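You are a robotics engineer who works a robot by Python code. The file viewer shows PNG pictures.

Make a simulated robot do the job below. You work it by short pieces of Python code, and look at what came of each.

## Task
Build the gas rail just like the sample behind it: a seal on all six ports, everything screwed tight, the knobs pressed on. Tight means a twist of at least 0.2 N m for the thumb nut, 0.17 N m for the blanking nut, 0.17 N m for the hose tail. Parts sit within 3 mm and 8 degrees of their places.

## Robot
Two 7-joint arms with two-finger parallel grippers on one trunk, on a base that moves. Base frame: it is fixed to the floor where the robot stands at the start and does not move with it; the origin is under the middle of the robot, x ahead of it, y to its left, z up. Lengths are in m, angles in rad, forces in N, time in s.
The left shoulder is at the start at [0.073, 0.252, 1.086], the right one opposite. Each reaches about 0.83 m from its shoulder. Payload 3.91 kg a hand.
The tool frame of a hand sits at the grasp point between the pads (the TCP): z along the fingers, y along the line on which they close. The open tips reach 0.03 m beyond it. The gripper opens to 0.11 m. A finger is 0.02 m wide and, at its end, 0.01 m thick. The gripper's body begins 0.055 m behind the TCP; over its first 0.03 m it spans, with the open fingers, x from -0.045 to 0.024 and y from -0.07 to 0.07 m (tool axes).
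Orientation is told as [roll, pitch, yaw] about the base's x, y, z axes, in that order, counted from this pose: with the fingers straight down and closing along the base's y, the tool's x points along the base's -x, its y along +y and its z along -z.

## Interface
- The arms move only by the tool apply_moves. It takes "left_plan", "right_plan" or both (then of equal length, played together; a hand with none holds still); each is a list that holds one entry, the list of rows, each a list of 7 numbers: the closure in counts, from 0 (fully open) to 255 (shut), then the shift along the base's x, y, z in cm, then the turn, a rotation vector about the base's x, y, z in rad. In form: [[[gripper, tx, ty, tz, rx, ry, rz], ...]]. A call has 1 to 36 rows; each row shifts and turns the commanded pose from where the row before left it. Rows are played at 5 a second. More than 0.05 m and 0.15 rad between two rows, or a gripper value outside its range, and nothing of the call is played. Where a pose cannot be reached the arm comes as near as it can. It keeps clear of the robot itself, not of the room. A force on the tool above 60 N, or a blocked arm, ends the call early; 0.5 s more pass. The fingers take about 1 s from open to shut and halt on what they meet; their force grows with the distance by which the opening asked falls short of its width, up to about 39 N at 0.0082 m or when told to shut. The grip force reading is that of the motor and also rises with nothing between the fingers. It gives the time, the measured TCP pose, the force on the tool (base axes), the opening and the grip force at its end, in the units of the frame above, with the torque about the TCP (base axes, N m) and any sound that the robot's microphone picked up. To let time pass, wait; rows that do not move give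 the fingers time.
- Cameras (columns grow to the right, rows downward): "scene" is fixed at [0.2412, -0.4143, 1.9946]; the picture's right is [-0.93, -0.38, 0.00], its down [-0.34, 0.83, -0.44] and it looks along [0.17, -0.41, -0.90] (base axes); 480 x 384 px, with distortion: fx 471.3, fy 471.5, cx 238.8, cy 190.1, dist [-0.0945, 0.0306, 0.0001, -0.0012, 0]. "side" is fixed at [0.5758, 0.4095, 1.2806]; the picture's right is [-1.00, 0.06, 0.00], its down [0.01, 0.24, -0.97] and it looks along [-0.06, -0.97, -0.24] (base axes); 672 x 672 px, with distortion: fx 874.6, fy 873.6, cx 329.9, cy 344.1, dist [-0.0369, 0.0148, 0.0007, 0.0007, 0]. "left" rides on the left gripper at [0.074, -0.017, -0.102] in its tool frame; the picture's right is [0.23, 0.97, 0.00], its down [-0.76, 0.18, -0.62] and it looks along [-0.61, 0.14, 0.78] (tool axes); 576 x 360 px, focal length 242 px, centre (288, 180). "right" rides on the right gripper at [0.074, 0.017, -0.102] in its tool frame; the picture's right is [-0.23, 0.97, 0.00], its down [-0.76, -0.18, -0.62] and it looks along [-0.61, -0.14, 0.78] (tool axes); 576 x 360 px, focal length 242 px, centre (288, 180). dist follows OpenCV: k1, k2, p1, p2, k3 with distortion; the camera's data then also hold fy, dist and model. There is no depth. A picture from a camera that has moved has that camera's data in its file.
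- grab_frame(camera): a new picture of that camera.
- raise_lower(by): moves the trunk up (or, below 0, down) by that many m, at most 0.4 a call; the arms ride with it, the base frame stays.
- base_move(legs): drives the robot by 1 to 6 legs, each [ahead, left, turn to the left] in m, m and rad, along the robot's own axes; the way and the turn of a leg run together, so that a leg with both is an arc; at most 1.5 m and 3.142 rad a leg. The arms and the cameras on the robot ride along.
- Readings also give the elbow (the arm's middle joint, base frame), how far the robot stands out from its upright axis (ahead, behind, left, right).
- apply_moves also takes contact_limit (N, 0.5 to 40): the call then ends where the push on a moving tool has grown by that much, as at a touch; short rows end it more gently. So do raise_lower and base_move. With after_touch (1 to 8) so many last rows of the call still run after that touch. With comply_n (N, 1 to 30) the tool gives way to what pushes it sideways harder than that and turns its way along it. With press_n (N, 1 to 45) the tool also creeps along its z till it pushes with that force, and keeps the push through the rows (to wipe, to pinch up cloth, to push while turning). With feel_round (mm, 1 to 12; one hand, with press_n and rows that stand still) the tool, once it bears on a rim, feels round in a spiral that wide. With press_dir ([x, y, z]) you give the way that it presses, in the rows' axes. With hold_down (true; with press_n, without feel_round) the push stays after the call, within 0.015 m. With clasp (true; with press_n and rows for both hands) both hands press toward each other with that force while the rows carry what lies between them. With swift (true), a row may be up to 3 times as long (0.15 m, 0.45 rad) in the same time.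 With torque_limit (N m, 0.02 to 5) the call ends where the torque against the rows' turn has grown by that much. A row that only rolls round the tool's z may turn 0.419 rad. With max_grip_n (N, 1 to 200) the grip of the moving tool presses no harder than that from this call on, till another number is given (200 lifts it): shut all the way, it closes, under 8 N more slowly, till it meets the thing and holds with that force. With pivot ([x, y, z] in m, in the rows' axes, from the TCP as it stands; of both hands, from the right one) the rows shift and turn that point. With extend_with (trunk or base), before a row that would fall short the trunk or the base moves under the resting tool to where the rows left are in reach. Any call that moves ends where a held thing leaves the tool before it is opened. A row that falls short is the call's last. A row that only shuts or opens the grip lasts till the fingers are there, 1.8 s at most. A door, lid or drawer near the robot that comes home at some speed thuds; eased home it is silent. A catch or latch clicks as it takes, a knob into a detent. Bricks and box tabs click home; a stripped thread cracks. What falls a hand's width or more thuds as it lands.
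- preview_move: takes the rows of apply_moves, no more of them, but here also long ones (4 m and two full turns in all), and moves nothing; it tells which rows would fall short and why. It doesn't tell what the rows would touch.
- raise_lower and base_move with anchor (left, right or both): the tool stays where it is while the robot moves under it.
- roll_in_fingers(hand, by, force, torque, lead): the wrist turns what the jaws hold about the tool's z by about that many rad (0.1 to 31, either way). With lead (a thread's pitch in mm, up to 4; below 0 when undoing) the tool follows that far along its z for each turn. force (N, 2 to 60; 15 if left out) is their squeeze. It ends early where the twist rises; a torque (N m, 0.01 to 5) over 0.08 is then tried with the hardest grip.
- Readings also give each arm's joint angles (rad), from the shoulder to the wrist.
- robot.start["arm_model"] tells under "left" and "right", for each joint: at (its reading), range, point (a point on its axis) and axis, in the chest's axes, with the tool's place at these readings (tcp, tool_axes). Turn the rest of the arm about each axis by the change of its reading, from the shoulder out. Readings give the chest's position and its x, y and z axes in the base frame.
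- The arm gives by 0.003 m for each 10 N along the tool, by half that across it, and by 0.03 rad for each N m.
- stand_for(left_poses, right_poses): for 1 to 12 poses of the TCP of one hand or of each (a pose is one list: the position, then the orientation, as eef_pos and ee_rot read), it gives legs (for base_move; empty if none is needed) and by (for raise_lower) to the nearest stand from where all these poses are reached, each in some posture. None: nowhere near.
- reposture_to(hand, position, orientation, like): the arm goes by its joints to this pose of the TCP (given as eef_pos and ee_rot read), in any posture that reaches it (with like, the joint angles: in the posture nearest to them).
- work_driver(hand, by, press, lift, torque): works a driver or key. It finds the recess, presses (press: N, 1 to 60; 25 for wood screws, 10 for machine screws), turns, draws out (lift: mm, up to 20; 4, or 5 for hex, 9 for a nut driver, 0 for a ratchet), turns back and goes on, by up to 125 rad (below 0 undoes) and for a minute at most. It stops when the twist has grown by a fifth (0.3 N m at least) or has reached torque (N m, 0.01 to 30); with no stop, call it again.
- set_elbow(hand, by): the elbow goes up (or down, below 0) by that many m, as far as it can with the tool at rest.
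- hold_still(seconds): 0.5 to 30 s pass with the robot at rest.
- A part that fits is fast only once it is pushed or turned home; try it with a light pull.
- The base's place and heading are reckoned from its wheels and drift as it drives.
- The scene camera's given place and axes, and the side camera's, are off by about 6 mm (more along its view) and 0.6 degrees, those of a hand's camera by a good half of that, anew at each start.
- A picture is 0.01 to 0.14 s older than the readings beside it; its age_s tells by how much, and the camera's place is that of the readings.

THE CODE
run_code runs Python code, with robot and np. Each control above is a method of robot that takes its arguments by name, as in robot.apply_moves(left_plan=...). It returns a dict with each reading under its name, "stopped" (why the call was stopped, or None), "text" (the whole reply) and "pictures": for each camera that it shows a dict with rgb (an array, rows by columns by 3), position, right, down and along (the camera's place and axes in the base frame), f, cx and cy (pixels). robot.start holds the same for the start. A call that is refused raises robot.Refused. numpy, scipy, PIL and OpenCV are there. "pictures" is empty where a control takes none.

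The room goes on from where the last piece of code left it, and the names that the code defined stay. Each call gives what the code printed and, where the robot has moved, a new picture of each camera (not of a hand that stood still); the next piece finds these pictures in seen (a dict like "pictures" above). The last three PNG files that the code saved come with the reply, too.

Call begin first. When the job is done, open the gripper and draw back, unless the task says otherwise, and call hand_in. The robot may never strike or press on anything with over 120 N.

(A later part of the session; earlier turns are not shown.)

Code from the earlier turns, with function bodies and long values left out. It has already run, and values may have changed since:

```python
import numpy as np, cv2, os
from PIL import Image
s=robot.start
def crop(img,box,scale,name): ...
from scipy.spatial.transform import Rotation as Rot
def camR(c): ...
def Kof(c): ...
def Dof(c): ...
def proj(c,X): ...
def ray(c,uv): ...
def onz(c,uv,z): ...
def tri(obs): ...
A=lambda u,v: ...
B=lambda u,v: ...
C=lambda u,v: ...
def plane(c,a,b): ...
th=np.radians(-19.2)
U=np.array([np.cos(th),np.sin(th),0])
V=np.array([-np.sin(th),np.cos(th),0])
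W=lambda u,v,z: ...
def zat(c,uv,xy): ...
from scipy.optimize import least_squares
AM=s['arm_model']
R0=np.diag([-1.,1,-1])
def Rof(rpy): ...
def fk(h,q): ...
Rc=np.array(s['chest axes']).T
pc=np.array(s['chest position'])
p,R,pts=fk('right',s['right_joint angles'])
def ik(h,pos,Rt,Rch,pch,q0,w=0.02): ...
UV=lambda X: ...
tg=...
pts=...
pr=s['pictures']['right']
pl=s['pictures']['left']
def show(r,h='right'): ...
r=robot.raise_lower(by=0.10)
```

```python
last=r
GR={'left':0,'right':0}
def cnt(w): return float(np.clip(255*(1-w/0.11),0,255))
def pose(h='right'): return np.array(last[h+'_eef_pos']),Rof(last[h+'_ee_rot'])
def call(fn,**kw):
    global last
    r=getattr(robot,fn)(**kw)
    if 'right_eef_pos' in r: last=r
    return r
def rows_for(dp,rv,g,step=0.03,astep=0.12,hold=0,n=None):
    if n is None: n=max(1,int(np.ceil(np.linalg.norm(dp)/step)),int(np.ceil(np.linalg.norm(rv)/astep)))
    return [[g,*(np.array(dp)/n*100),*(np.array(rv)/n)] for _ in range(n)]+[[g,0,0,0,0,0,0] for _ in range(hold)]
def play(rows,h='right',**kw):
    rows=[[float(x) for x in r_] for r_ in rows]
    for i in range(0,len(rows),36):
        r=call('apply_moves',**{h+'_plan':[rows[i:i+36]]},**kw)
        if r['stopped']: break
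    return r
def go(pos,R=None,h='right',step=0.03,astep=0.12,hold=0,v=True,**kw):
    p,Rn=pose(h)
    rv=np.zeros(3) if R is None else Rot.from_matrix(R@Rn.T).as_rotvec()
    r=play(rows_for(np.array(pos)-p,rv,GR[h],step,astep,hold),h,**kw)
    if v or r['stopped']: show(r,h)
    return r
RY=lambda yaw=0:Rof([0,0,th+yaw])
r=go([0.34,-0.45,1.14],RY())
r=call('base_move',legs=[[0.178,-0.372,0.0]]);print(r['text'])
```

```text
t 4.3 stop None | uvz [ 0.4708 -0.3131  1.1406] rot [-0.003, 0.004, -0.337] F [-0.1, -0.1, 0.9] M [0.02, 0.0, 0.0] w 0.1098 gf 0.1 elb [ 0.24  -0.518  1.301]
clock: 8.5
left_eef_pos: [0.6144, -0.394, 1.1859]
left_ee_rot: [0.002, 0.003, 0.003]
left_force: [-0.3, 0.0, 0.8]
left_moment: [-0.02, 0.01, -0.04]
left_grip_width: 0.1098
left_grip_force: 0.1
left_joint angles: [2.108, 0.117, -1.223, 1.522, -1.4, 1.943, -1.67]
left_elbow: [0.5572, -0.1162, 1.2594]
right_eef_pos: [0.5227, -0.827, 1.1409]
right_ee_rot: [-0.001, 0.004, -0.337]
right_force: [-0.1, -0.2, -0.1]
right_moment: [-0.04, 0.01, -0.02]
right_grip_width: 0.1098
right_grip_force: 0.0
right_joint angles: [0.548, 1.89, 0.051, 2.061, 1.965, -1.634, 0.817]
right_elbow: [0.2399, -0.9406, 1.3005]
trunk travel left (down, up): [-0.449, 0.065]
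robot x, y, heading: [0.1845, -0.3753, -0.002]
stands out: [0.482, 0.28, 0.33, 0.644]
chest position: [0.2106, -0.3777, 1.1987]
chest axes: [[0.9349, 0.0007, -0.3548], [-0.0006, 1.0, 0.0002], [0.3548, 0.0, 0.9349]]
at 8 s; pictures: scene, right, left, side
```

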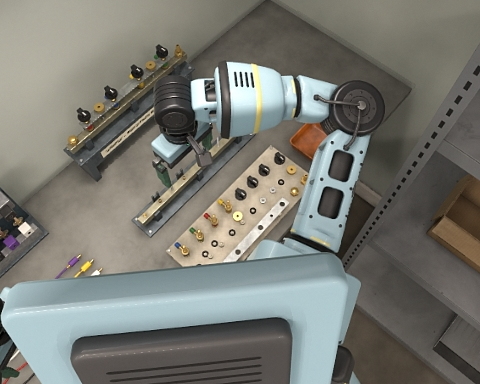

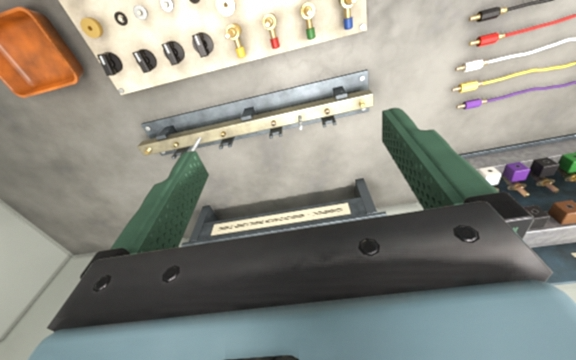

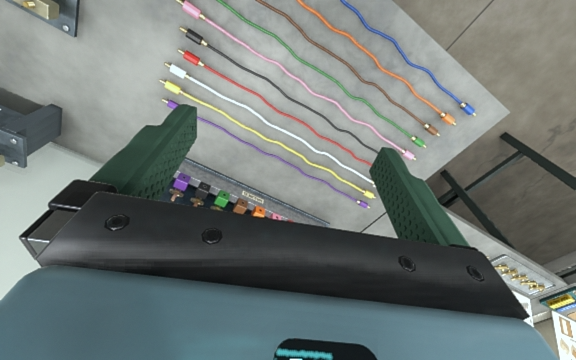

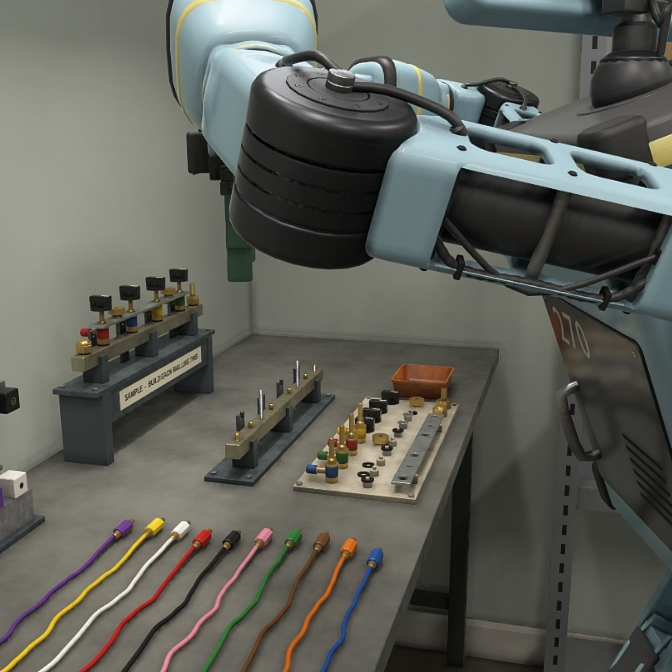

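```python
SN=[]
def snap(cam='right',tag=''):
    r=robot.grab_frame(camera=cam)
    c=dict(r['pictures'][cam]); c['tag']=tag
    if cam in('left','right'):
        c['tcp']=np.array(r.get(cam+'_eef_pos',last[cam+'_eef_pos']));c['rot']=np.array(r.get(cam+'_ee_rot',last[cam+'_ee_rot']))
    c['cam']=cam;SN.append(c);c['i']=len(SN)-1
    return c
def rel(c):
    Rt=Rof(c['rot']);return Rt.T@(c['position']-c['tcp']),(camR(c)@Rt)
def save(c,name,box=(0,0,576,360),scale=2,flip=True):
    x0,y0,x1,y1=[int(b) for b in box]
    im=Image.fromarray(c['rgb']).crop((x0,y0,x1,y1)).resize((int((x1-x0)*scale),int((y1-y0)*scale)),Image.BICUBIC)
    if flip: im=im.rotate(180)
    im.save(name);return im
r=robot.grab_frame(camera='right');print(r.keys(),r['text'])
c=snap();print(*rel(c))
def RT(pitch=0,yaw=0,roll=0): return Rot.from_euler('z',th+yaw).as_matrix()@Rot.from_euler('y',-pitch).as_matrix()@Rot.from_euler('x',roll).as_matrix()@R0
print(RT(0.8)[:,2]@U)
go(W(0.90,-0.60,1.14),RT(0.85))
go(W(0.99,-0.60,1.085),RT(0.85),hold=2)
c=snap(tag='sampleL');print(*rel(c));save(c,'a.png',(130,0,450,230),4)
```

```text
dict_keys(['stopped', 'text', 'taken', 'pictures']) taken
[ 0.0738  0.0156 -0.1008] [[-0.2254  0.9743  0.001 ]
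 [-0.7622 -0.1757 -0.6231]
 [-0.6069 -0.1412  0.7822]]
0.7173560908995228
t 10.5 stop None | uvz [ 0.9007 -0.5995  1.1407] rot [-0.004, -0.855, -0.325] F [-0.3, 0.0, 0.0] M [0.03, 0.01, -0.01] w 0.1098 gf 0.1 elb [ 0.545 -0.827  1.233]
t 12.3 stop None | uvz [ 0.9888 -0.6011  1.0841] rot [0.004, -0.848, -0.338] F [0.3, -1.0, 0.2] M [0.01, -0.02, -0.02] w 0.1098 gf 0.0 elb [ 0.616 -0.777  1.109]
[ 0.0726  0.017  -0.1004] [[-0.2268  0.9739  0.001 ]
 [-0.7616 -0.1767 -0.6235]
 [-0.6071 -0.1422  0.7818]]
at 12 s; pictures: scene, right, side, a.png
```

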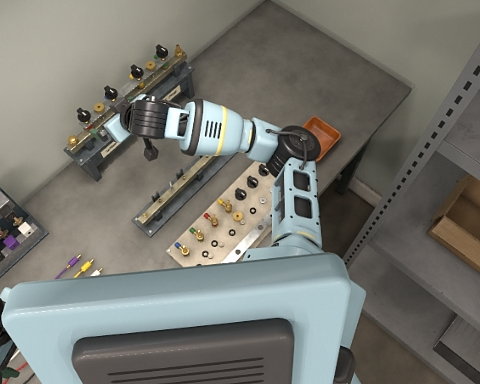

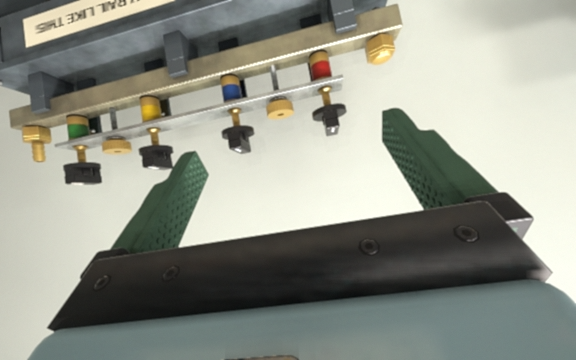

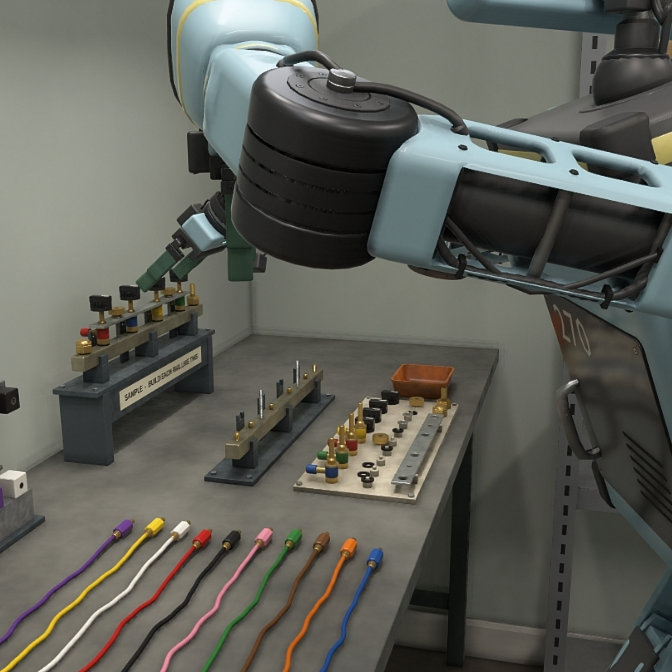

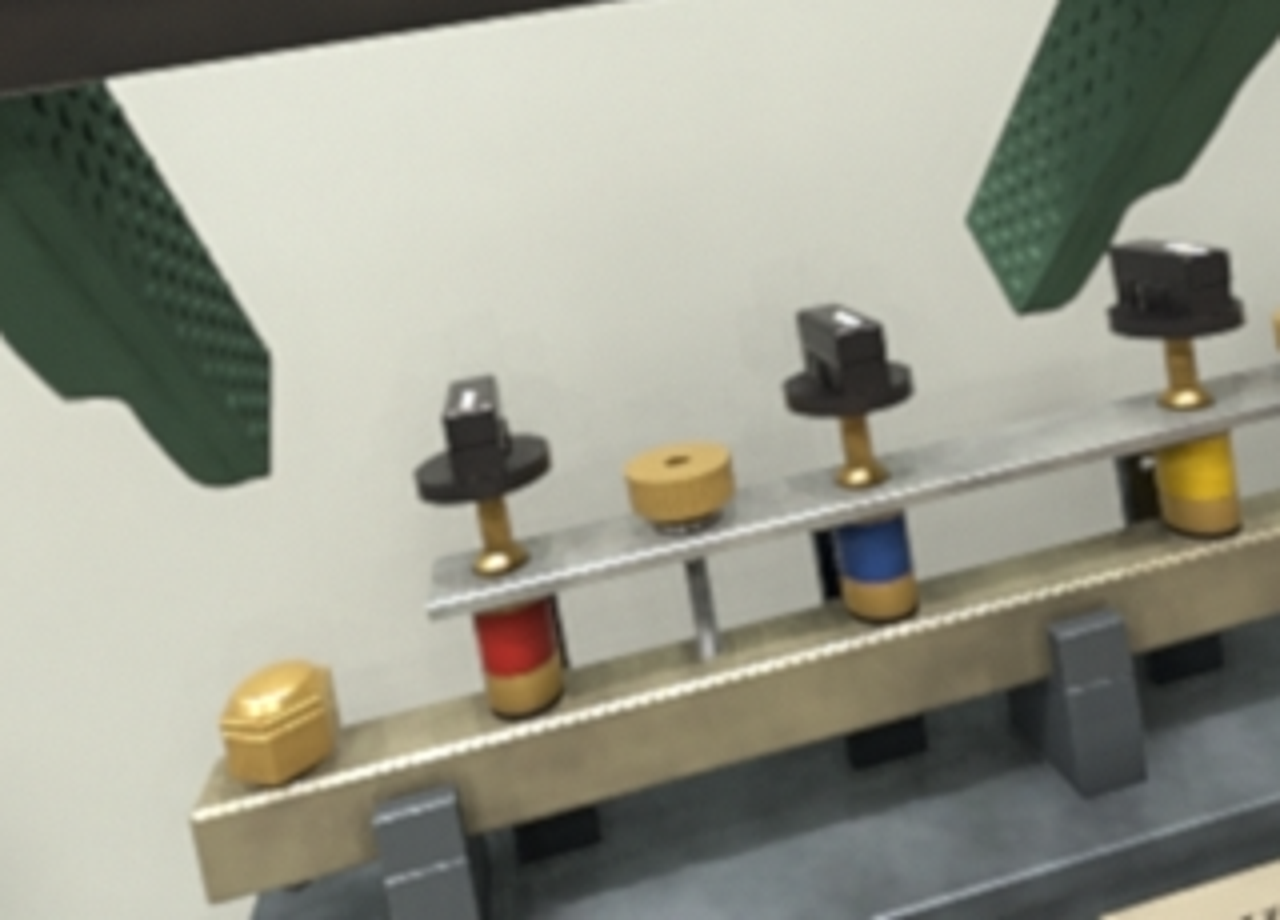

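```python
go(W(1.02,-0.60,1.085),RT(1.1),hold=2)
c1=snap(tag='sampleL2');print(rel(c1)[0]);save(c1,'a.png',(150,0,470,200),4)
go(W(0.98,-0.60,1.10),RT(1.1))
go(W(0.98,-0.79,1.10),RT(1.1))
go(W(1.02,-0.79,1.085),RT(1.1),hold=2)
c=snap(tag='sampleR');print(rel(c)[0]);save(c,'b.png',(100,0,420,200),4)
```

```text
t 13.3 stop None | uvz [ 1.0205 -0.6009  1.085 ] rot [0.007, -1.096, -0.347] F [0.7, -0.1, 0.3] M [0.0, 0.03, -0.03] w 0.1098 gf 0.0 elb [ 0.612 -0.778  1.095]
[ 0.0738  0.0167 -0.1008]
t 14.2 stop None | uvz [ 0.9817 -0.598   1.1   ] rot [-0.008, -1.101, -0.331] F [0.6, 0.2, -0.2] M [-0.01, -0.01, 0.01] w 0.1098 gf 0.1 elb [ 0.587 -0.8    1.123]
t 15.9 stop None | uvz [ 0.9782 -0.7921  1.0989] rot [0.001, -1.1, -0.338] F [-0.1, 0.0, 0.3] M [0.01, 0.0, 0.02] w 0.1098 gf 0.1 elb [ 0.525 -0.817  1.296]
t 16.9 stop None | uvz [ 1.0203 -0.7888  1.0863] rot [-0.001, -1.102, -0.329] F [-0.2, 0.3, -0.2] M [-0.03, 0.02, -0.01] w 0.1098 gf 0.0 elb [ 0.563 -0.806  1.279]
[ 0.0746  0.0155 -0.101 ]
at 17 s; pictures: scene, right, side, a.png, b.png
```

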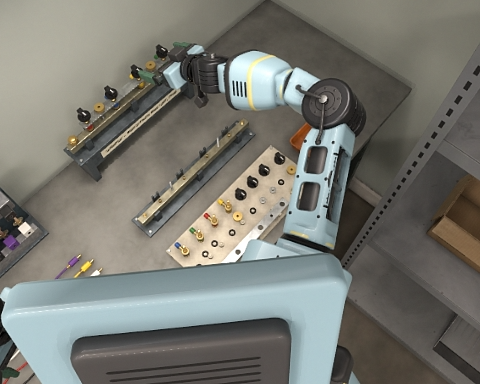

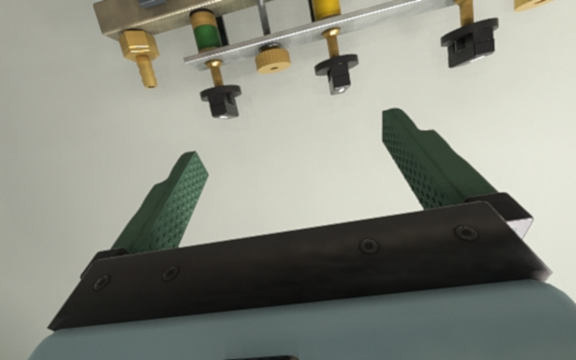

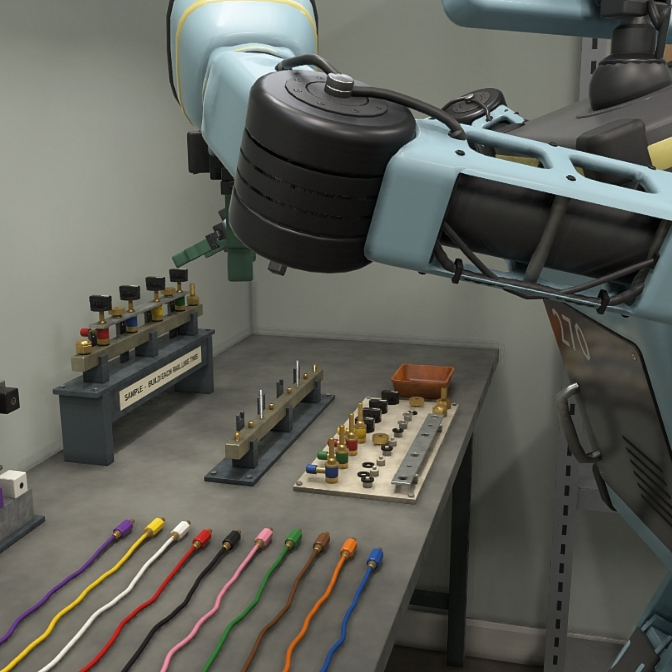

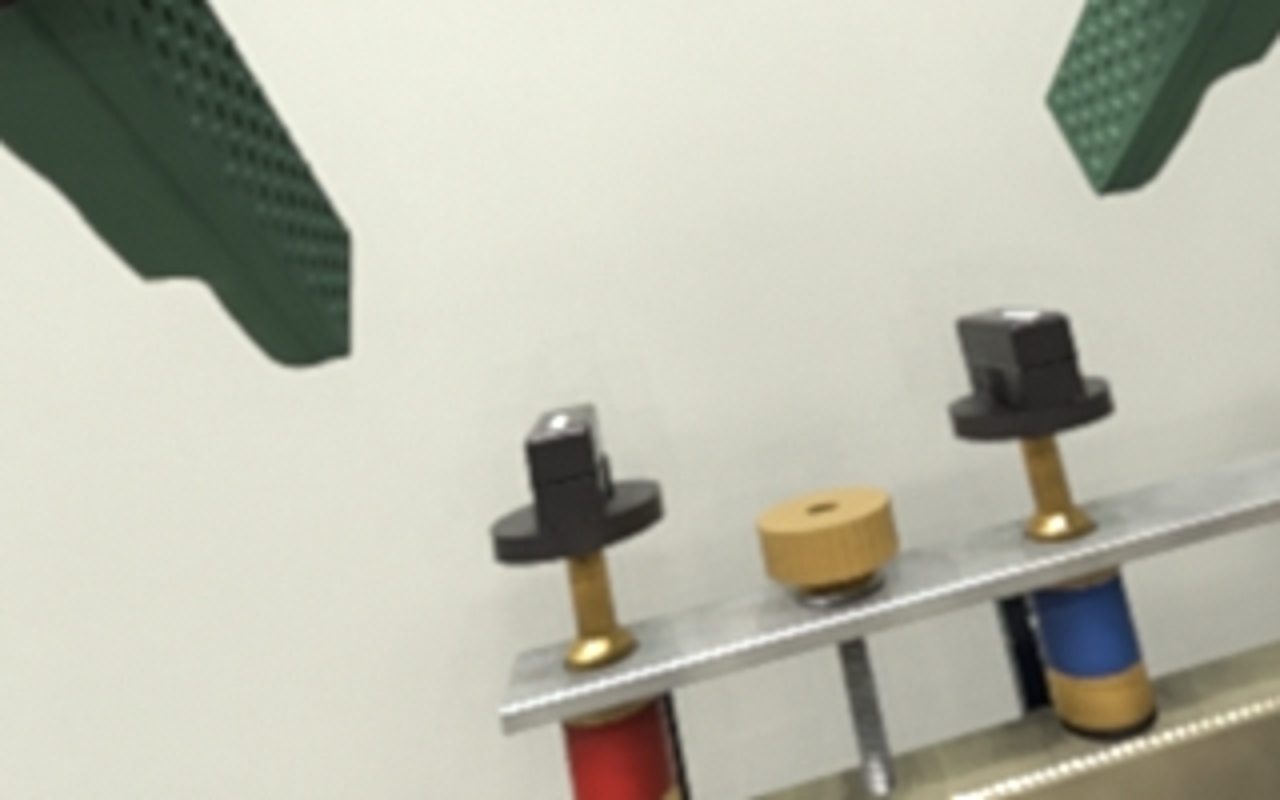

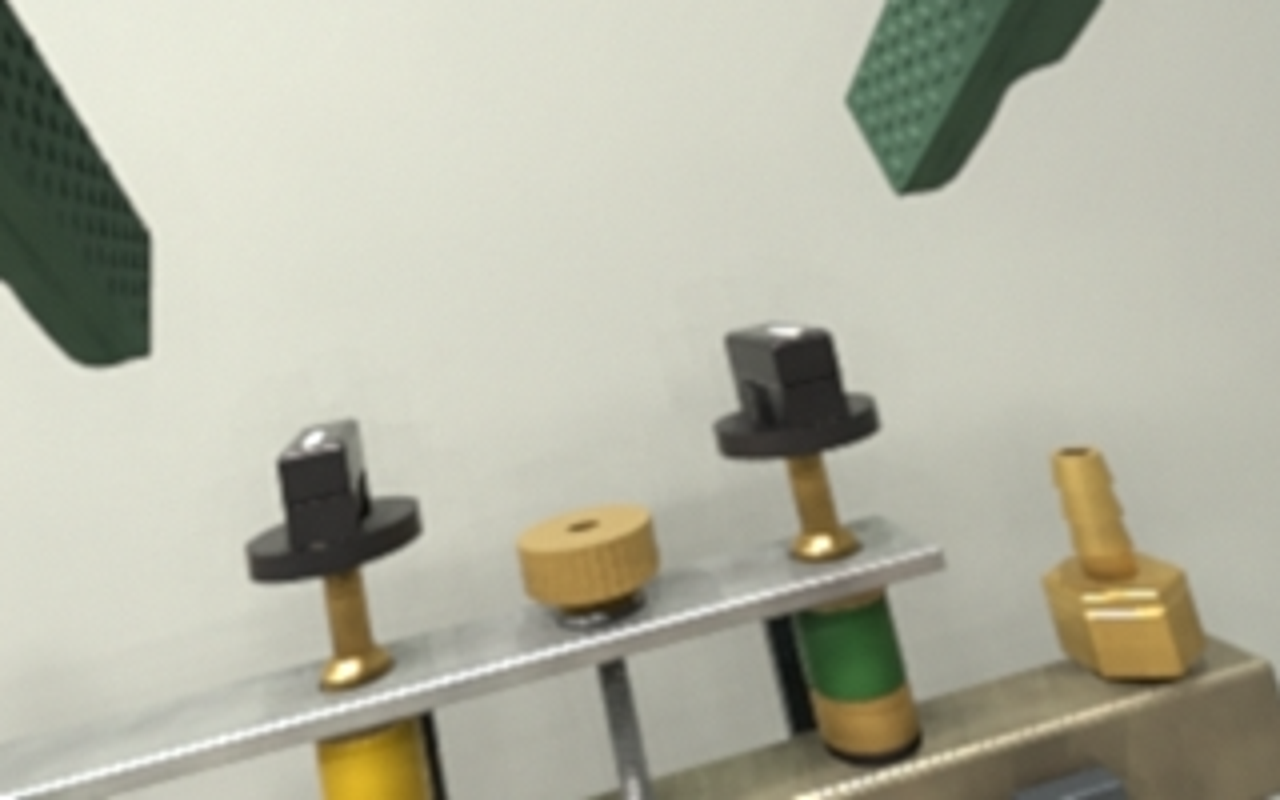

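```python
CMD={'right':list(pose('right')),'left':list(pose('left'))}
LOG=[]
def logit(r,h='right'):
    e=dict(cmd=CMD[h][0].copy(),Rc=CMD[h][1].copy(),tcp=np.array(r[h+'_eef_pos']),rot=np.array(r[h+'_ee_rot']),q=np.array(r[h+'_joint angles']),chest=np.array(r['chest position']),cax=np.array(r['chest axes']),t=r['clock'],F=np.array(r[h+'_force']))
    if h in r['pictures']:
        c=r['pictures'][h];e['cpos']=np.array(c['position']);e['cR']=camR(c)
    LOG.append(e);return e
def gd(pos,R=None,h='right',step=0.03,astep=0.12,hold=0,v=True,n=None,**kw):
    p,Rn=CMD[h]
    if R is None:R=Rn
    rv=Rot.from_matrix(R@Rn.T).as_rotvec()
    r=play(rows_for(np.array(pos)-p,rv,GR[h],step,astep,hold,n),h,**kw)
    if r['stopped']: CMD[h]=list(pose(h))
    else: CMD[h]=[np.array(pos,float),R]
    logit(r,h)
    if v or r['stopped']: show(r,h)
    return r
_snap=snap
def snap(cam='right',tag=''):
    c=_snap(cam,tag)
    if cam in CMD: c['cmd']=CMD[cam][0].copy();c['Rc']=CMD[cam][1].copy()
    return c
gd(W(0.92,-0.79,1.12),RT(1.1))
gd(W(0.86,-0.79,1.05),RT(0))
views=[]
for (u,v,z) in [(0.86,-0.86,0.97),(0.86,-0.76,0.97),(0.86,-0.66,0.97),(0.86,-0.56,0.97),(0.76,-0.56,0.95),(0.76,-0.66,0.95),(0.76,-0.76,0.95),(0.76,-0.86,0.95)]:
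    gd(W(u,v,z),RT(0),hold=2);views.append(snap(tag='survey'))
for e in LOG:
    Rt=Rof(e['rot'])
    ct=e['cpos']-e['Rc']@np.array([0.074,0.017,-0.102])
    Rch=e['cax'].T;p,R,_=fk('right',e['q'])
    print((1000*(e['tcp']-e['cmd'])).round(1),(1000*(ct-e['cmd'])).round(1),(1000*(Rch@p+e['chest']-e['cmd'])).round(1),(1000*Rot.from_matrix(Rt@e['Rc'].T).as_rotvec()).round(1),e['chest'])
def sheet(cs,name,box=(0,0,576,230),scale=1.4,cols=2):
    ims=[save(c,'/tmp/x.png',box,scale) for c in cs];w,h=ims[0].size
    S=Image.new('RGB',(w*cols,h*((len(ims)+cols-1)//cols)))
    for i,im in enumerate(ims):S.paste(im,((i%cols)*w,(i//cols)*h))
    S.save(name)
sheet(views[:4],'a.png');sheet(views[4:],'b.png')
```

```text
t 18.1 stop None | uvz [ 0.92   -0.7901  1.1194] rot [0.011, -1.098, -0.35] F [0.3, 0.0, 0.6] M [0.03, 0.0, 0.01] w 0.1098 gf 0.1 elb [ 0.467 -0.824  1.318]
t 20.5 stop None | uvz [ 0.8605 -0.7916  1.0503] rot [-0.002, 0.004, -0.336] F [0.0, -1.2, 0.0] M [0.0, -0.01, -0.03] w 0.1098 gf 0.0 elb [ 0.635 -0.663  1.407]
t 21.8 stop None | uvz [ 0.8593 -0.8587  0.9702] rot [0.0, 0.002, -0.336] F [-0.1, -0.7, -0.9] M [-0.04, 0.01, -0.04] w 0.1098 gf 0.1 elb [ 0.657 -0.713  1.336]
t 23.4 stop None | uvz [ 0.858  -0.7591  0.97  ] rot [-0.003, -0.001, -0.337] F [-0.1, -0.2, 0.7] M [0.01, 0.0, 0.02] w 0.1098 gf 0.1 elb [ 0.665 -0.658  1.377]
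t 24.7 stop None | uvz [ 0.8581 -0.6717  0.9706] rot [0.008, 0.001, -0.336] F [-0.1, 0.1, 0.1] M [-0.01, 0.0, 0.01] w 0.1098 gf 0.0 elb [ 0.661 -0.64   1.392]
t 25.1 stop None | uvz [ 0.8586 -0.6685  0.9689] rot [0.008, 0.001, -0.336] F [-0.9, -0.1, 0.4] M [-0.01, 0.0, -0.01] w 0.1098 gf 0.1 elb [ 0.662 -0.64   1.394]
t 26.6 stop None | uvz [ 0.7601 -0.6709  0.9473] rot [0.02, -0.003, -0.328] F [0.4, -0.8, -0.7] M [0.01, -0.04, 0.03] w 0.1098 gf 0.1 elb [ 0.631 -0.655  1.417]
t 28.3 stop None | uvz [ 0.7598 -0.7677  0.9496] rot [0.011, -0.002, -0.33] F [0.4, -0.3, 0.3] M [0.01, -0.01, -0.04] w 0.1098 gf 0.1 elb [ 0.603 -0.713  1.4  ]
t 29.6 stop None | uvz [ 0.7592 -0.8676  0.9482] rot [0.011, -0.001, -0.33] F [0.5, -0.7, 0.1] M [0.0, 0.01, 0.03] w 0.1098 gf 0.1 elb [ 0.58  -0.757  1.365]
t 31.2 stop None | uvz [ 0.7612 -0.9677  0.9481] rot [0.011, -0.002, -0.33] F [0.5, 1.2, 0.2] M [0.02, 0.02, 0.0] w 0.1098 gf 0.0 elb [ 0.569 -0.797  1.306]
Traceback (most recent call last):
  File "code11", line 31, in <module>
    ct=e['cpos']-e['Rc']@np.array([0.074,0.017,-0.102])
       ~^^^^^^^^
KeyError: 'cpos'
at 31 s; pictures: scene, right, side
```

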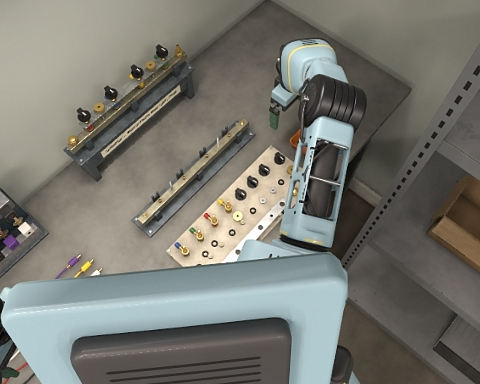

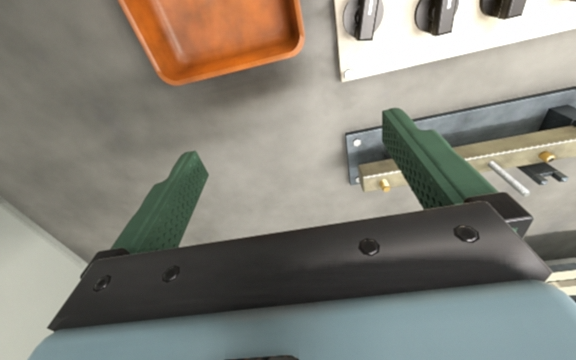

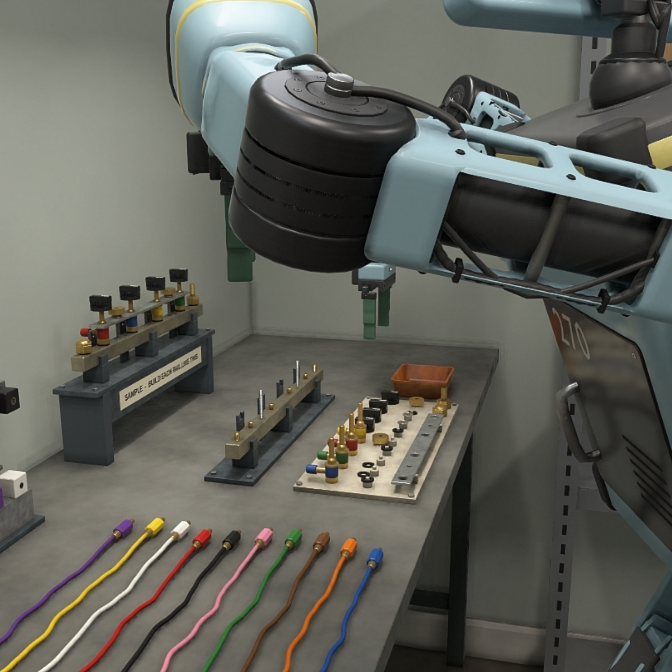

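```python
for e in LOG:
    Rch=e['cax'].T;p,R,_=fk('right',e['q'])
    print(e['q'],(1000*(e['tcp']-e['cmd'])).round(1),(1000*(Rch@p+e['chest']-e['tcp'])).round(1),e['chest'])
print(last['text']); print(last['pictures'].keys())
p,R=pose()
r=robot.preview_move(right_plan=[[[0,*((W(0.76,-0.76,0.95)-p)*100),0,0,0],[0,*(V*10),0,0,0],[0,*(V*10),0,0,0],[0,*(V*10),0,0,0]]]);print(r['text'])
def sheet(cs,name,box=(0,0,576,230),scale=1.4,cols=2):
    ims=[save(c,'/tmp/x.png',box,scale) for c in cs];w,h=ims[0].size
    S=Image.new('RGB',(w*cols,h*((len(ims)+cols-1)//cols)))
    for i,im in enumerate(ims):S.paste(im,((i%cols)*w,(i//cols)*h))
    S.save(name)
sheet(views[:4],'a.png');sheet(views[4:],'b.png')
```

```text
[ 0.927  2.086 -0.942  1.883  0.703 -0.202  1.309] [-0.  -0.1 -0.6] [0.8 0.2 0.6] [ 0.2116 -0.3767  1.1962]
[-0.169  2.539 -0.698  1.459 -0.066  0.904  2.632] [-0.1 -1.7  0.3] [ 1.1  1.  -0.4] [ 0.2111 -0.3768  1.1983]
[-0.34   2.307 -0.644  1.246 -0.086  0.866  2.531] [-0.2  1.5  0.2] [ 0.5 -0.7 -0.1] [ 0.2107 -0.3763  1.1983]
[-0.319  2.51  -0.6    1.555 -0.037  0.695  2.665] [-1.6  1.6  0. ] [ 1.1  0.1 -0.5] [ 0.2108 -0.3766  1.1983]
[-0.267  2.559 -0.421  1.719 -0.269  0.625  3.011] [ -5.6 -10.4   0.6] [ 1.5 -0.1 -0.4] [ 0.211  -0.3767  1.1976]
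[-0.271  2.564 -0.417  1.724 -0.265  0.618  3.016] [ -37.  -102.    -1.1] [1.2 0.3 0.3] [ 0.2112 -0.3763  1.1976]
[-0.127  2.564 -0.592  2.087 -0.344  0.353  3.004] [ -36.4 -104.8   -2.7] [-0.4  0.1  0.6] [ 0.211  -0.3765  1.1979]
[-0.017  2.393 -0.768  1.892 -0.415  0.489  2.841] [ -35.6 -101.7   -0.4] [ 0.6 -0.3 -1.1] [ 0.2106 -0.377   1.1988]
[ 0.08   2.22  -0.902  1.593 -0.412  0.674  2.628] [ -36.1 -101.3   -1.8] [ 1.4 -1.8 -0.8] [ 0.2108 -0.3772  1.1983]
[ 0.14   2.021 -0.948  1.173 -0.419  0.916  2.44 ] [ -34.3 -102.1   -1.9] [-1.  -1.2  0.1] [ 0.2105 -0.3771  1.1965]
clock: 31.2
left_eef_pos: [0.6133, -0.3944, 1.1849]
left_ee_rot: [0.001, 0.005, 0.001]
left_force: [-0.5, 0.2, -0.5]
left_mean force: [0.11, 0.09, -0.13]
left_moment: [-0.01, 0.03, -0.01]
left_grip_width: 0.1098
left_grip_force: 0.1
left_joint angles: [2.108, 0.113, -1.215, 1.522, -1.403, 1.951, -1.669]
left_elbow: [0.5578, -0.1136, 1.2579]
right_eef_pos: [0.4006, -1.1642, 0.9481]
right_ee_rot: [0.011, -0.002, -0.33]
right_force: [0.5, 1.2, 0.2]
right_mean force: [0.07, -0.16, 0.23]
right_moment: [0.02, 0.02, 0.0]
right_grip_width: 0.1098
right_grip_force: 0.0
right_joint angles: [0.14, 2.021, -0.948, 1.173, -0.419, 0.916, 2.44]
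right_elbow: [0.2753, -0.9399, 1.3055]
right joints allow a turn about the tool's z of: [1.222, -5.76]
trunk travel left (down, up): [-0.449, 0.065]
robot x, y, heading: [0.1845, -0.3754, -0.002]
stands out: [0.482, 0.28, 0.329, 0.859]
chest position: [0.2105, -0.3771, 1.1965]
chest axes: [[0.934, 0.0006, -0.3573], [-0.0006, 1.0, 0.0002], [0.3573, 0.0, 0.934]]
dict_keys([])
right hand would fall short: row 2, 3, 4 (row 2: joint 2, 7 at its end (1 is at the shoulder); short by 0.014 m and 0.0 rad; another posture of the arm reaches the last pose; with extend_with the robot looks for a place from which the rows are in reach)
at 31 s; pictures: scene, side, a.png, x.png, b.png
```

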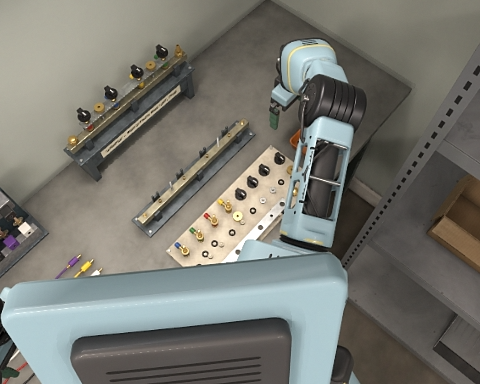

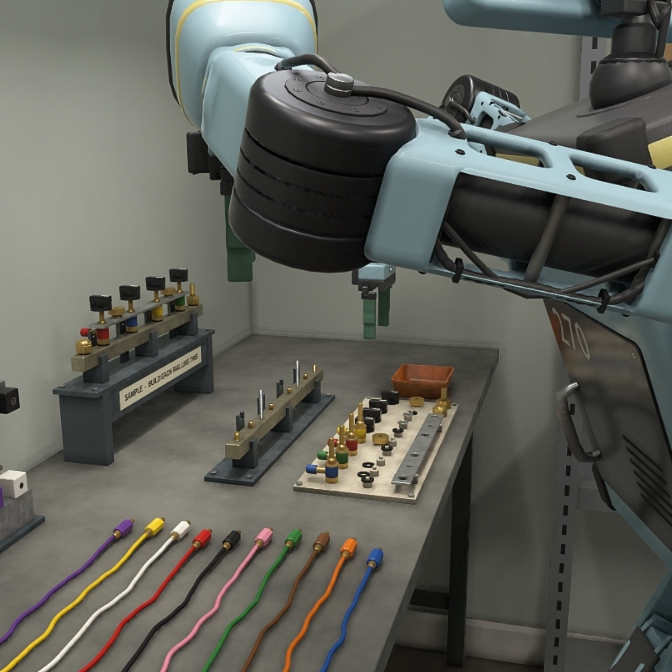

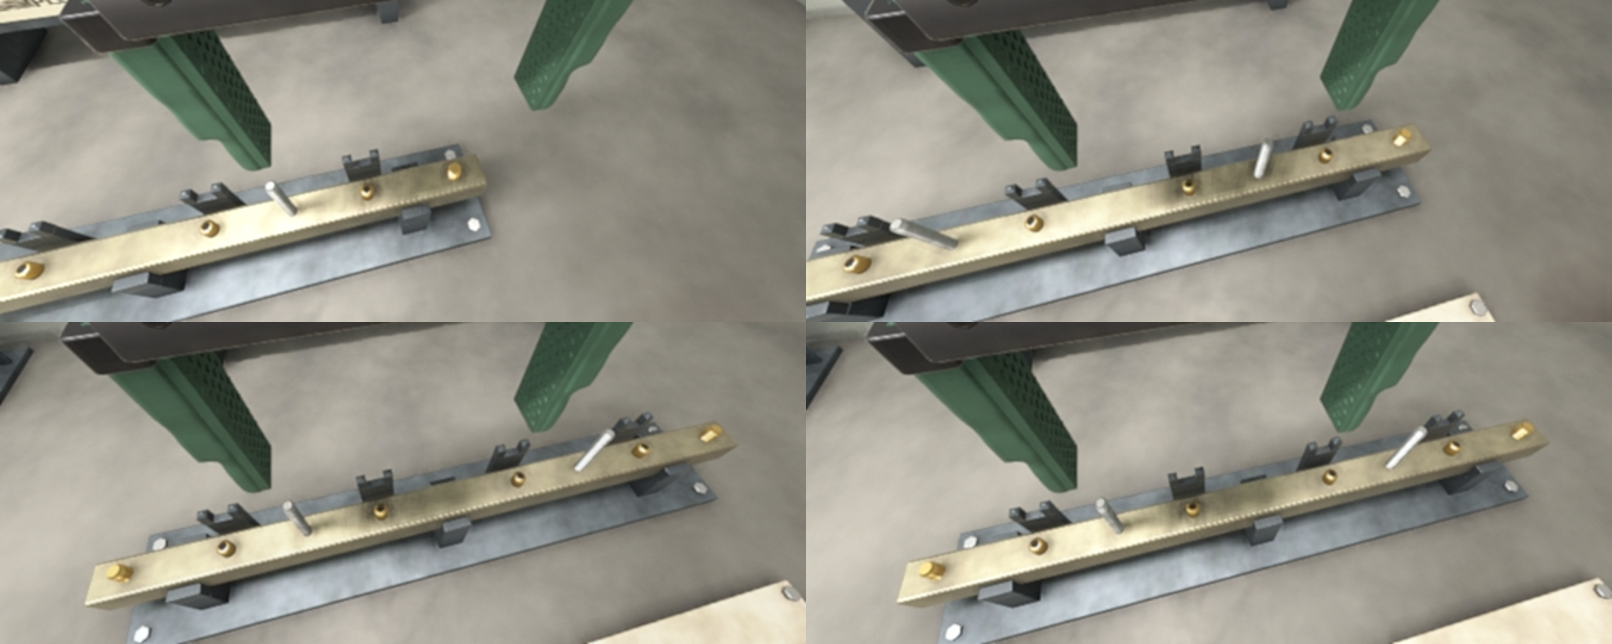

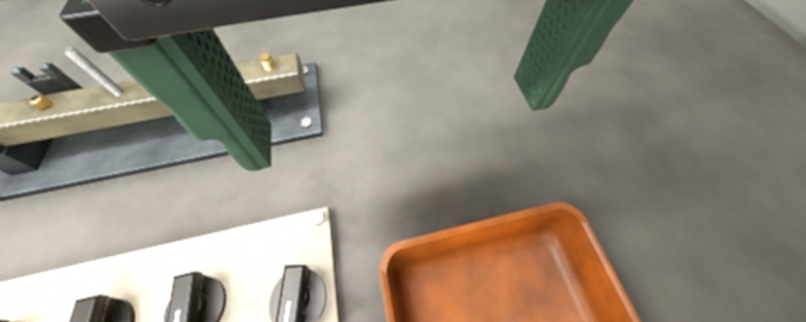

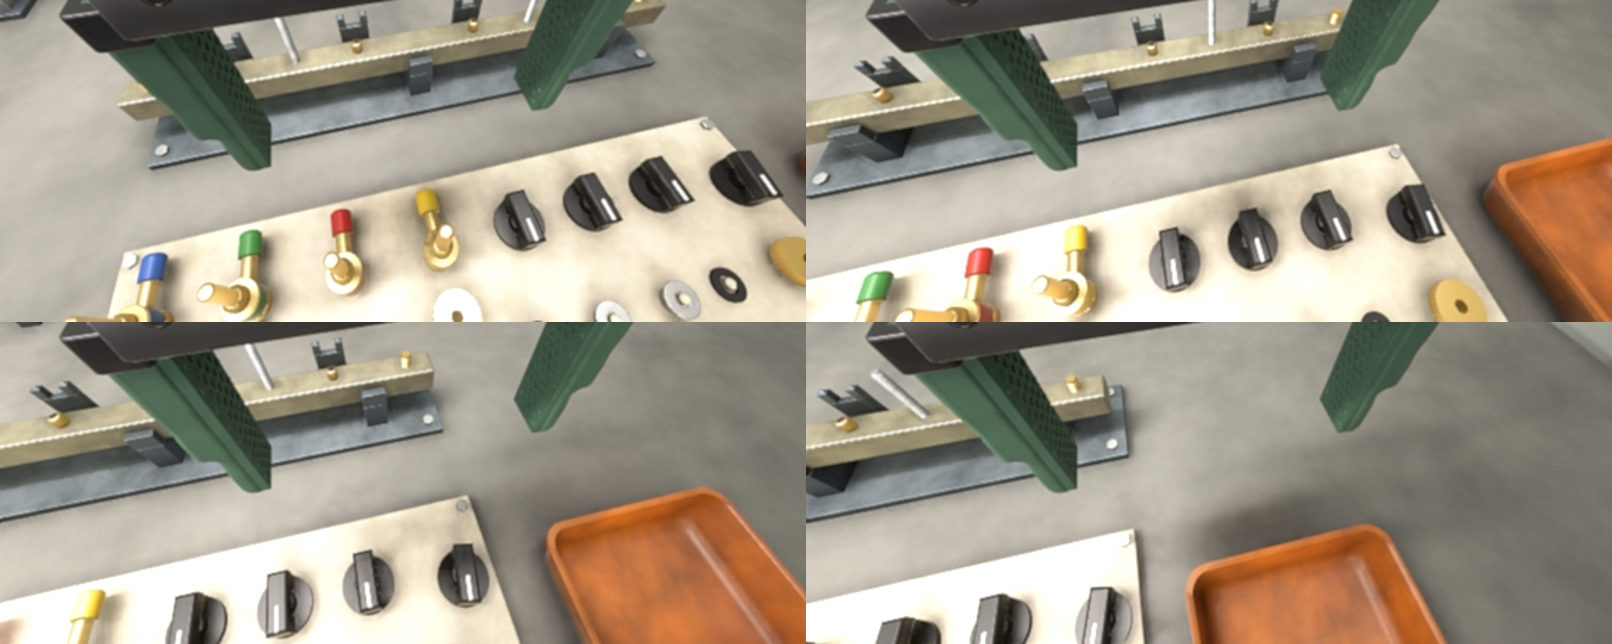

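```python
class Bad(Exception):pass
def gd(pos,R=None,h='right',step=0.03,astep=0.12,hold=0,v=True,n=None,tol=0.005,**kw):
    p,Rn=CMD[h]
    if R is None:R=Rn
    rv=Rot.from_matrix(R@Rn.T).as_rotvec()
    r=play(rows_for(np.array(pos)-p,rv,GR[h],step,astep,hold,n),h,**kw)
    pm,Rm=pose(h)
    if r['stopped']: CMD[h]=[pm,R if np.linalg.norm(rv)<1e-6 else Rm]
    else: CMD[h]=[np.array(pos,float),R]
    logit(r,h)
    if v or r['stopped']: show(r,h)
    e=UV(np.array(r[h+'_elbow']))
    if h=='right' and e[1]<-0.86: print('ELBOW',e)
    if not r['stopped'] and (np.linalg.norm(pm-pos)>tol or np.linalg.norm(Rot.from_matrix(Rm@R.T).as_rotvec())>0.03):
        print(r['text']);CMD[h]=[pm,Rm];raise Bad('off aim')
    return r
CMD['right']=list(pose())
gd(W(0.78,-0.90,1.12),RT(0))
Rch=np.array(last['chest axes']).T;pch=np.array(last['chest position'])
tp=W(0.80,-0.78,1.12)
q1,e,pts=ik('right',tp,RT(0),Rch,pch,np.array([1.1,1.7,-0.9,1.6,1.7,-1.4,0.3]))
print(q1,e,UV(pts[3]))
q0=np.array(last['right_joint angles'])
for a in np.linspace(0,1,6):
    p,R,pts=fk('right',q0+(q1-q0)*a);print(UV(Rch@p+pch),UV(Rch@pts[3]+pch))
r=call('reposture_to',hand='right',position=list(tp),orientation=[0,0,float(th)],like=[float(x) for x in q1]);show(r);print(r['right_joint angles'])
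CMD['right']=[tp,RT(0)]
```

```text
t 33.1 stop None | uvz [ 0.7785 -0.9001  1.1221] rot [0.001, 0.002, -0.339] F [-0.1, -0.4, -0.1] M [-0.01, 0.01, -0.02] w 0.1098 gf 0.1 elb [ 0.544 -0.731  1.419]
[ 1.1661  1.8266 -0.6341  1.6746  1.7683 -1.7333  0.2862] 0.00013984768269324402 [ 0.5018 -0.8371  1.2544]
[ 0.7796 -0.9     1.122 ] [ 0.5462 -0.7288  1.4195]
[ 0.9049 -0.8819  1.1488] [ 0.517  -0.7655  1.3954]
[ 0.9519 -0.9191  1.2022] [ 0.4968 -0.7953  1.3629]
[ 0.929  -0.949   1.1849] [ 0.4875 -0.8174  1.3259]
[ 0.8766 -0.8939  1.1266] [ 0.4894 -0.8313  1.2883]
[ 0.8  -0.78  1.12] [ 0.5018 -0.8371  1.2544]
t 38.6 stop None | uvz [ 0.7995 -0.7796  1.121 ] rot [-0.001, -0.005, -0.334] F [0.4, -0.4, 0.2] M [0.0, 0.0, 0.01] w 0.1098 gf 0.1 elb [ 0.502 -0.837  1.259]
[1.138, 1.84, -0.616, 1.677, 1.778, -1.717, 0.284]
at 39 s; pictures: scene, right, side
```

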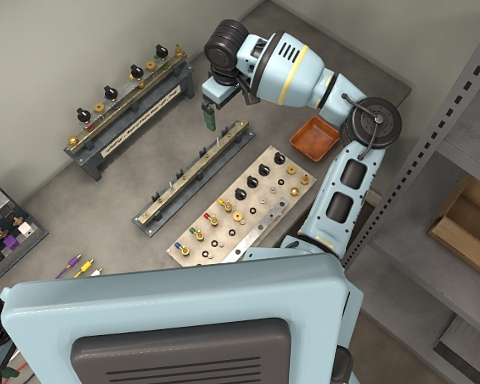

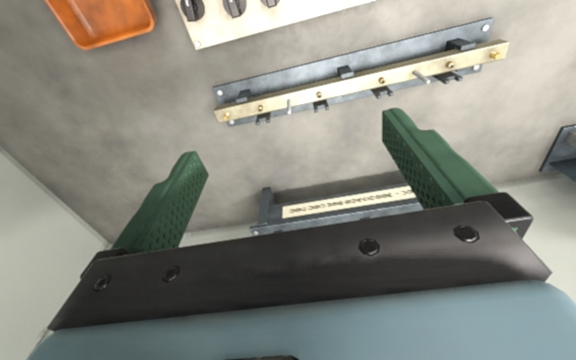

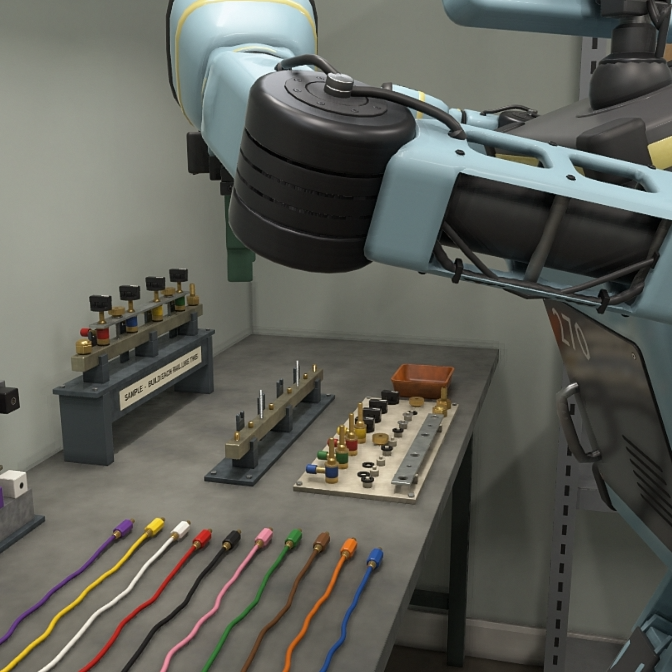

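```python
def save(c,name,box=(0,0,576,360),scale=2,flip=True):
    x0,y0,x1,y1=[int(b) for b in box]
    im=Image.fromarray(c['rgb']).crop((x0,y0,x1,y1)).resize((int((x1-x0)*scale),int((y1-y0)*scale)),Image.BICUBIC)
    if flip: im=im.rotate(180)
    if name: im.save(name)
    return im
def sheet(cs,name,box=(0,0,576,230),scale=1.4,cols=2):
    ims=[save(c,None,box,scale) for c in cs];w,h=ims[0].size
    S=Image.new('RGB',(w*cols,h*((len(ims)+cols-1)//cols)))
    for i,im in enumerate(ims):S.paste(im,((i%cols)*w,(i//cols)*h))
    S.save(name)
views=[];LOG=[]
for (u,v,z,yaw) in [(0.87,-0.86,0.96,0),(0.87,-0.76,0.96,0),(0.87,-0.66,0.96,0),(0.87,-0.54,0.96,0),(0.85,-0.54,0.96,-0.7),(0.85,-0.58,0.96,0.7),(0.85,-0.82,0.96,0.7),(0.85,-0.82,0.96,-0.7),
   (0.74,-0.86,0.94,0),(0.72,-0.76,0.94,0),(0.72,-0.66,0.94,0),(0.72,-0.56,0.94,0)]:
    gd(W(u,v,z),RT(0,yaw),hold=2);views.append(snap(tag='survey'));print(last['right_joint angles'])
for e,c in zip(LOG,views):
    Rt=Rof(e['rot'])
    ct=c['position']-e['Rc']@np.array([0.074,0.017,-0.102])
    Rch=e['cax'].T;p,R,_=fk('right',e['q'])
    print((1000*(e['tcp']-e['cmd'])).round(1),(1000*(ct-e['cmd'])).round(1),(1000*(Rch@p+e['chest']-e['cmd'])).round(1),(1000*Rot.from_matrix(Rt@e['Rc'].T).as_rotvec()).round(1),e['chest'])
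sheet(views[:4],'a.png');sheet(views[4:8],'b.png');sheet(views[8:],'c.png')
```

```text
t 40.5 stop None | uvz [ 0.8703 -0.8597  0.9581] rot [-0.002, -0.001, -0.335] F [-0.6, -0.1, -0.4] M [-0.03, 0.0, -0.01] w 0.1098 gf 0.1 elb [ 0.569 -0.82   1.181]
[1.025, 1.552, -0.768, 1.196, 1.595, -1.461, -0.028]
t 41.9 stop None | uvz [ 0.8692 -0.7606  0.9598] rot [-0.004, -0.001, -0.335] F [-0.3, 0.2, -0.3] M [0.01, -0.04, -0.01] w 0.1098 gf 0.1 elb [ 0.569 -0.819  1.174]
[1.021, 1.538, -0.742, 1.506, 1.546, -1.48, 0.293]
t 43.2 stop None | uvz [ 0.8701 -0.6608  0.959 ] rot [-0.002, -0.001, -0.335] F [0.0, -1.5, -0.3] M [0.0, 0.02, -0.01] w 0.1098 gf 0.0 elb [ 0.598 -0.803  1.15 ]
[1.11, 1.396, -0.763, 1.691, 1.442, -1.581, 0.574]
t 44.8 stop None | uvz [ 0.8697 -0.5403  0.9596] rot [-0.002, -0.001, -0.335] F [-0.8, 0.6, -0.2] M [0.01, 0.03, -0.03] w 0.1098 gf 0.0 elb [ 0.65  -0.749  1.101]
[1.216, 1.126, -0.78, 1.784, 1.311, -1.751, 0.853]
t 46.5 stop None | uvz [ 0.8506 -0.5393  0.96  ] rot [-0.001, -0.004, -1.035] F [0.2, -0.6, -1.0] M [0.01, -0.04, 0.02] w 0.1098 gf 0.0 elb [ 0.637 -0.758  1.104]
[1.176, 1.169, -0.749, 1.873, 1.335, -1.747, 1.6]
t 49.3 stop None | uvz [ 0.85   -0.5783  0.9596] rot [-0.001, 0.001, 0.365] F [-0.2, -1.1, 0.9] M [-0.02, 0.01, 0.01] w 0.1098 gf 0.0 elb [ 0.62  -0.783  1.126]
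[1.154, 1.279, -0.761, 1.857, 1.388, -1.676, 0.115]
t 51.5 stop None | uvz [ 0.8496 -0.8184  0.9588] rot [0.0, 0.002, 0.365] F [0.3, 0.8, 0.1] M [-0.02, 0.0, 0.0] w 0.1098 gf 0.0 elb [ 0.549 -0.828  1.21 ]
[0.951, 1.658, -0.798, 1.433, 1.672, -1.374, -0.567]
t 54.4 stop None | uvz [ 0.8497 -0.8188  0.9585] rot [-0.004, 0.002, -1.033] F [-0.6, 0.1, -0.1] M [-0.04, -0.04, 0.03] w 0.1098 gf 0.1 elb [ 0.548 -0.828  1.209]
[0.911, 1.658, -0.761, 1.429, 1.676, -1.374, 0.829]
t 56.2 stop None | uvz [ 0.7389 -0.8595  0.9402] rot [0.001, -0.002, -0.332] F [-0.1, -0.5, -0.4] M [0.02, 0.02, -0.02] w 0.1098 gf 0.2 elb [ 0.474 -0.838  1.285]
[1.005, 1.972, -1.25, 1.691, 1.866, -1.009, 0.026]
t 57.8 stop None | uvz [ 0.7185 -0.7581  0.9399] rot [-0.001, -0.002, -0.334] F [0.0, 0.1, 0.9] M [0.02, -0.01, 0.0] w 0.1098 gf 0.0 elb [ 0.473 -0.831  1.298]
[0.946, 2.007, -1.154, 2.033, 1.7, -0.972, 0.408]
t 59.2 stop None | uvz [ 0.7196 -0.6598  0.94  ] rot [-0.001, -0.002, -0.334] F [0.4, 0.2, -0.8] M [0.01, 0.01, -0.02] w 0.1098 gf 0.0 elb [ 0.508 -0.836  1.27 ]
[0.897, 1.866, -0.969, 2.231, 1.529, -1.105, 0.798]
t 60.6 stop None | uvz [ 0.7199 -0.559   0.9402] rot [-0.001, -0.004, -0.334] F [-0.1, 0.2, -1.0] M [0.0, -0.03, -0.02] w 0.1098 gf 0.0 elb [ 0.566 -0.82   1.18 ]
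[0.909, 1.534, -0.794, 2.328, 1.384, -1.426, 1.131]
[ 0.4  0.2 -1.9] [-0.2  0.1 -1.7] [0.5 0.1 0.5] [-2.2 -0.3  0.1] [ 0.2111 -0.3767  1.1975]
[-1.  -0.3 -0.2] [-1.2  0.  -0.4] [ 0.  -0.8  1.5] [-4.1  0.4  0.1] [ 0.2112 -0.3771  1.1975]
[-0.2 -0.8 -1. ] [-1.4 -0.5 -0.5] [-0.3  0.1 -1.7] [-2.2 -0.3  0.1] [ 0.2103 -0.3772  1.1985]
[-0.4 -0.2 -0.4] [-0.3  0.8 -1.4] [ 0.   0.2 -1.5] [-2.2 -0.3  0.1] [ 0.2102 -0.3772  1.1985]
[0.8 0.5 0. ] [-0.1 -1.1 -1.3] [ 0.5  0.2 -0.3] [-4.  -1.2  0.1] [ 0.2116 -0.3771  1.1969]
[ 0.5  1.6 -0.4] [ 0.1  0.8 -0.5] [ 0.4  1.2 -0.1] [-1.3  0.6  0.1] [ 0.2116 -0.3771  1.1969]
[ 0.2  1.6 -1.2] [-0.5  3.3 -0.6] [0.1 1.2 0.3] [-0.7  1.9  0.1] [ 0.2116 -0.3769  1.1969]
[ 0.2  1.2 -1.5] [ 0.5  1.4 -1.7] [0.3 0.9 0.2] [-0.3  4.5  2.1] [ 0.2115 -0.3771  1.197 ]
[-0.9  0.8  0.2] [ 0.6  1.7 -1.3] [-1.3  0.8 -0.7] [ 0.3 -2.2  3.1] [ 0.2078 -0.3773  1.2043]
[-0.8  2.3 -0.1] [0.5 0.1 1. ] [-1.1  0.3  0. ] [-1.6 -1.6  1.1] [ 0.2076 -0.3771  1.2043]
[-0.3  0.3  0. ] [-0.4 -1.4  0.5] [-1.3 -0.1 -0.4] [-1.6 -1.6  1.1] [ 0.2074 -0.3773  1.2043]
[0.2 1.  0.2] [ 0.8 -0.6 -0.2] [ 0.3 -0.4  0.2] [-2.3 -3.4  1.1] [ 0.2073 -0.3773  1.2043]
at 61 s; pictures: scene, right, side, a.png, b.png, c.png
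```

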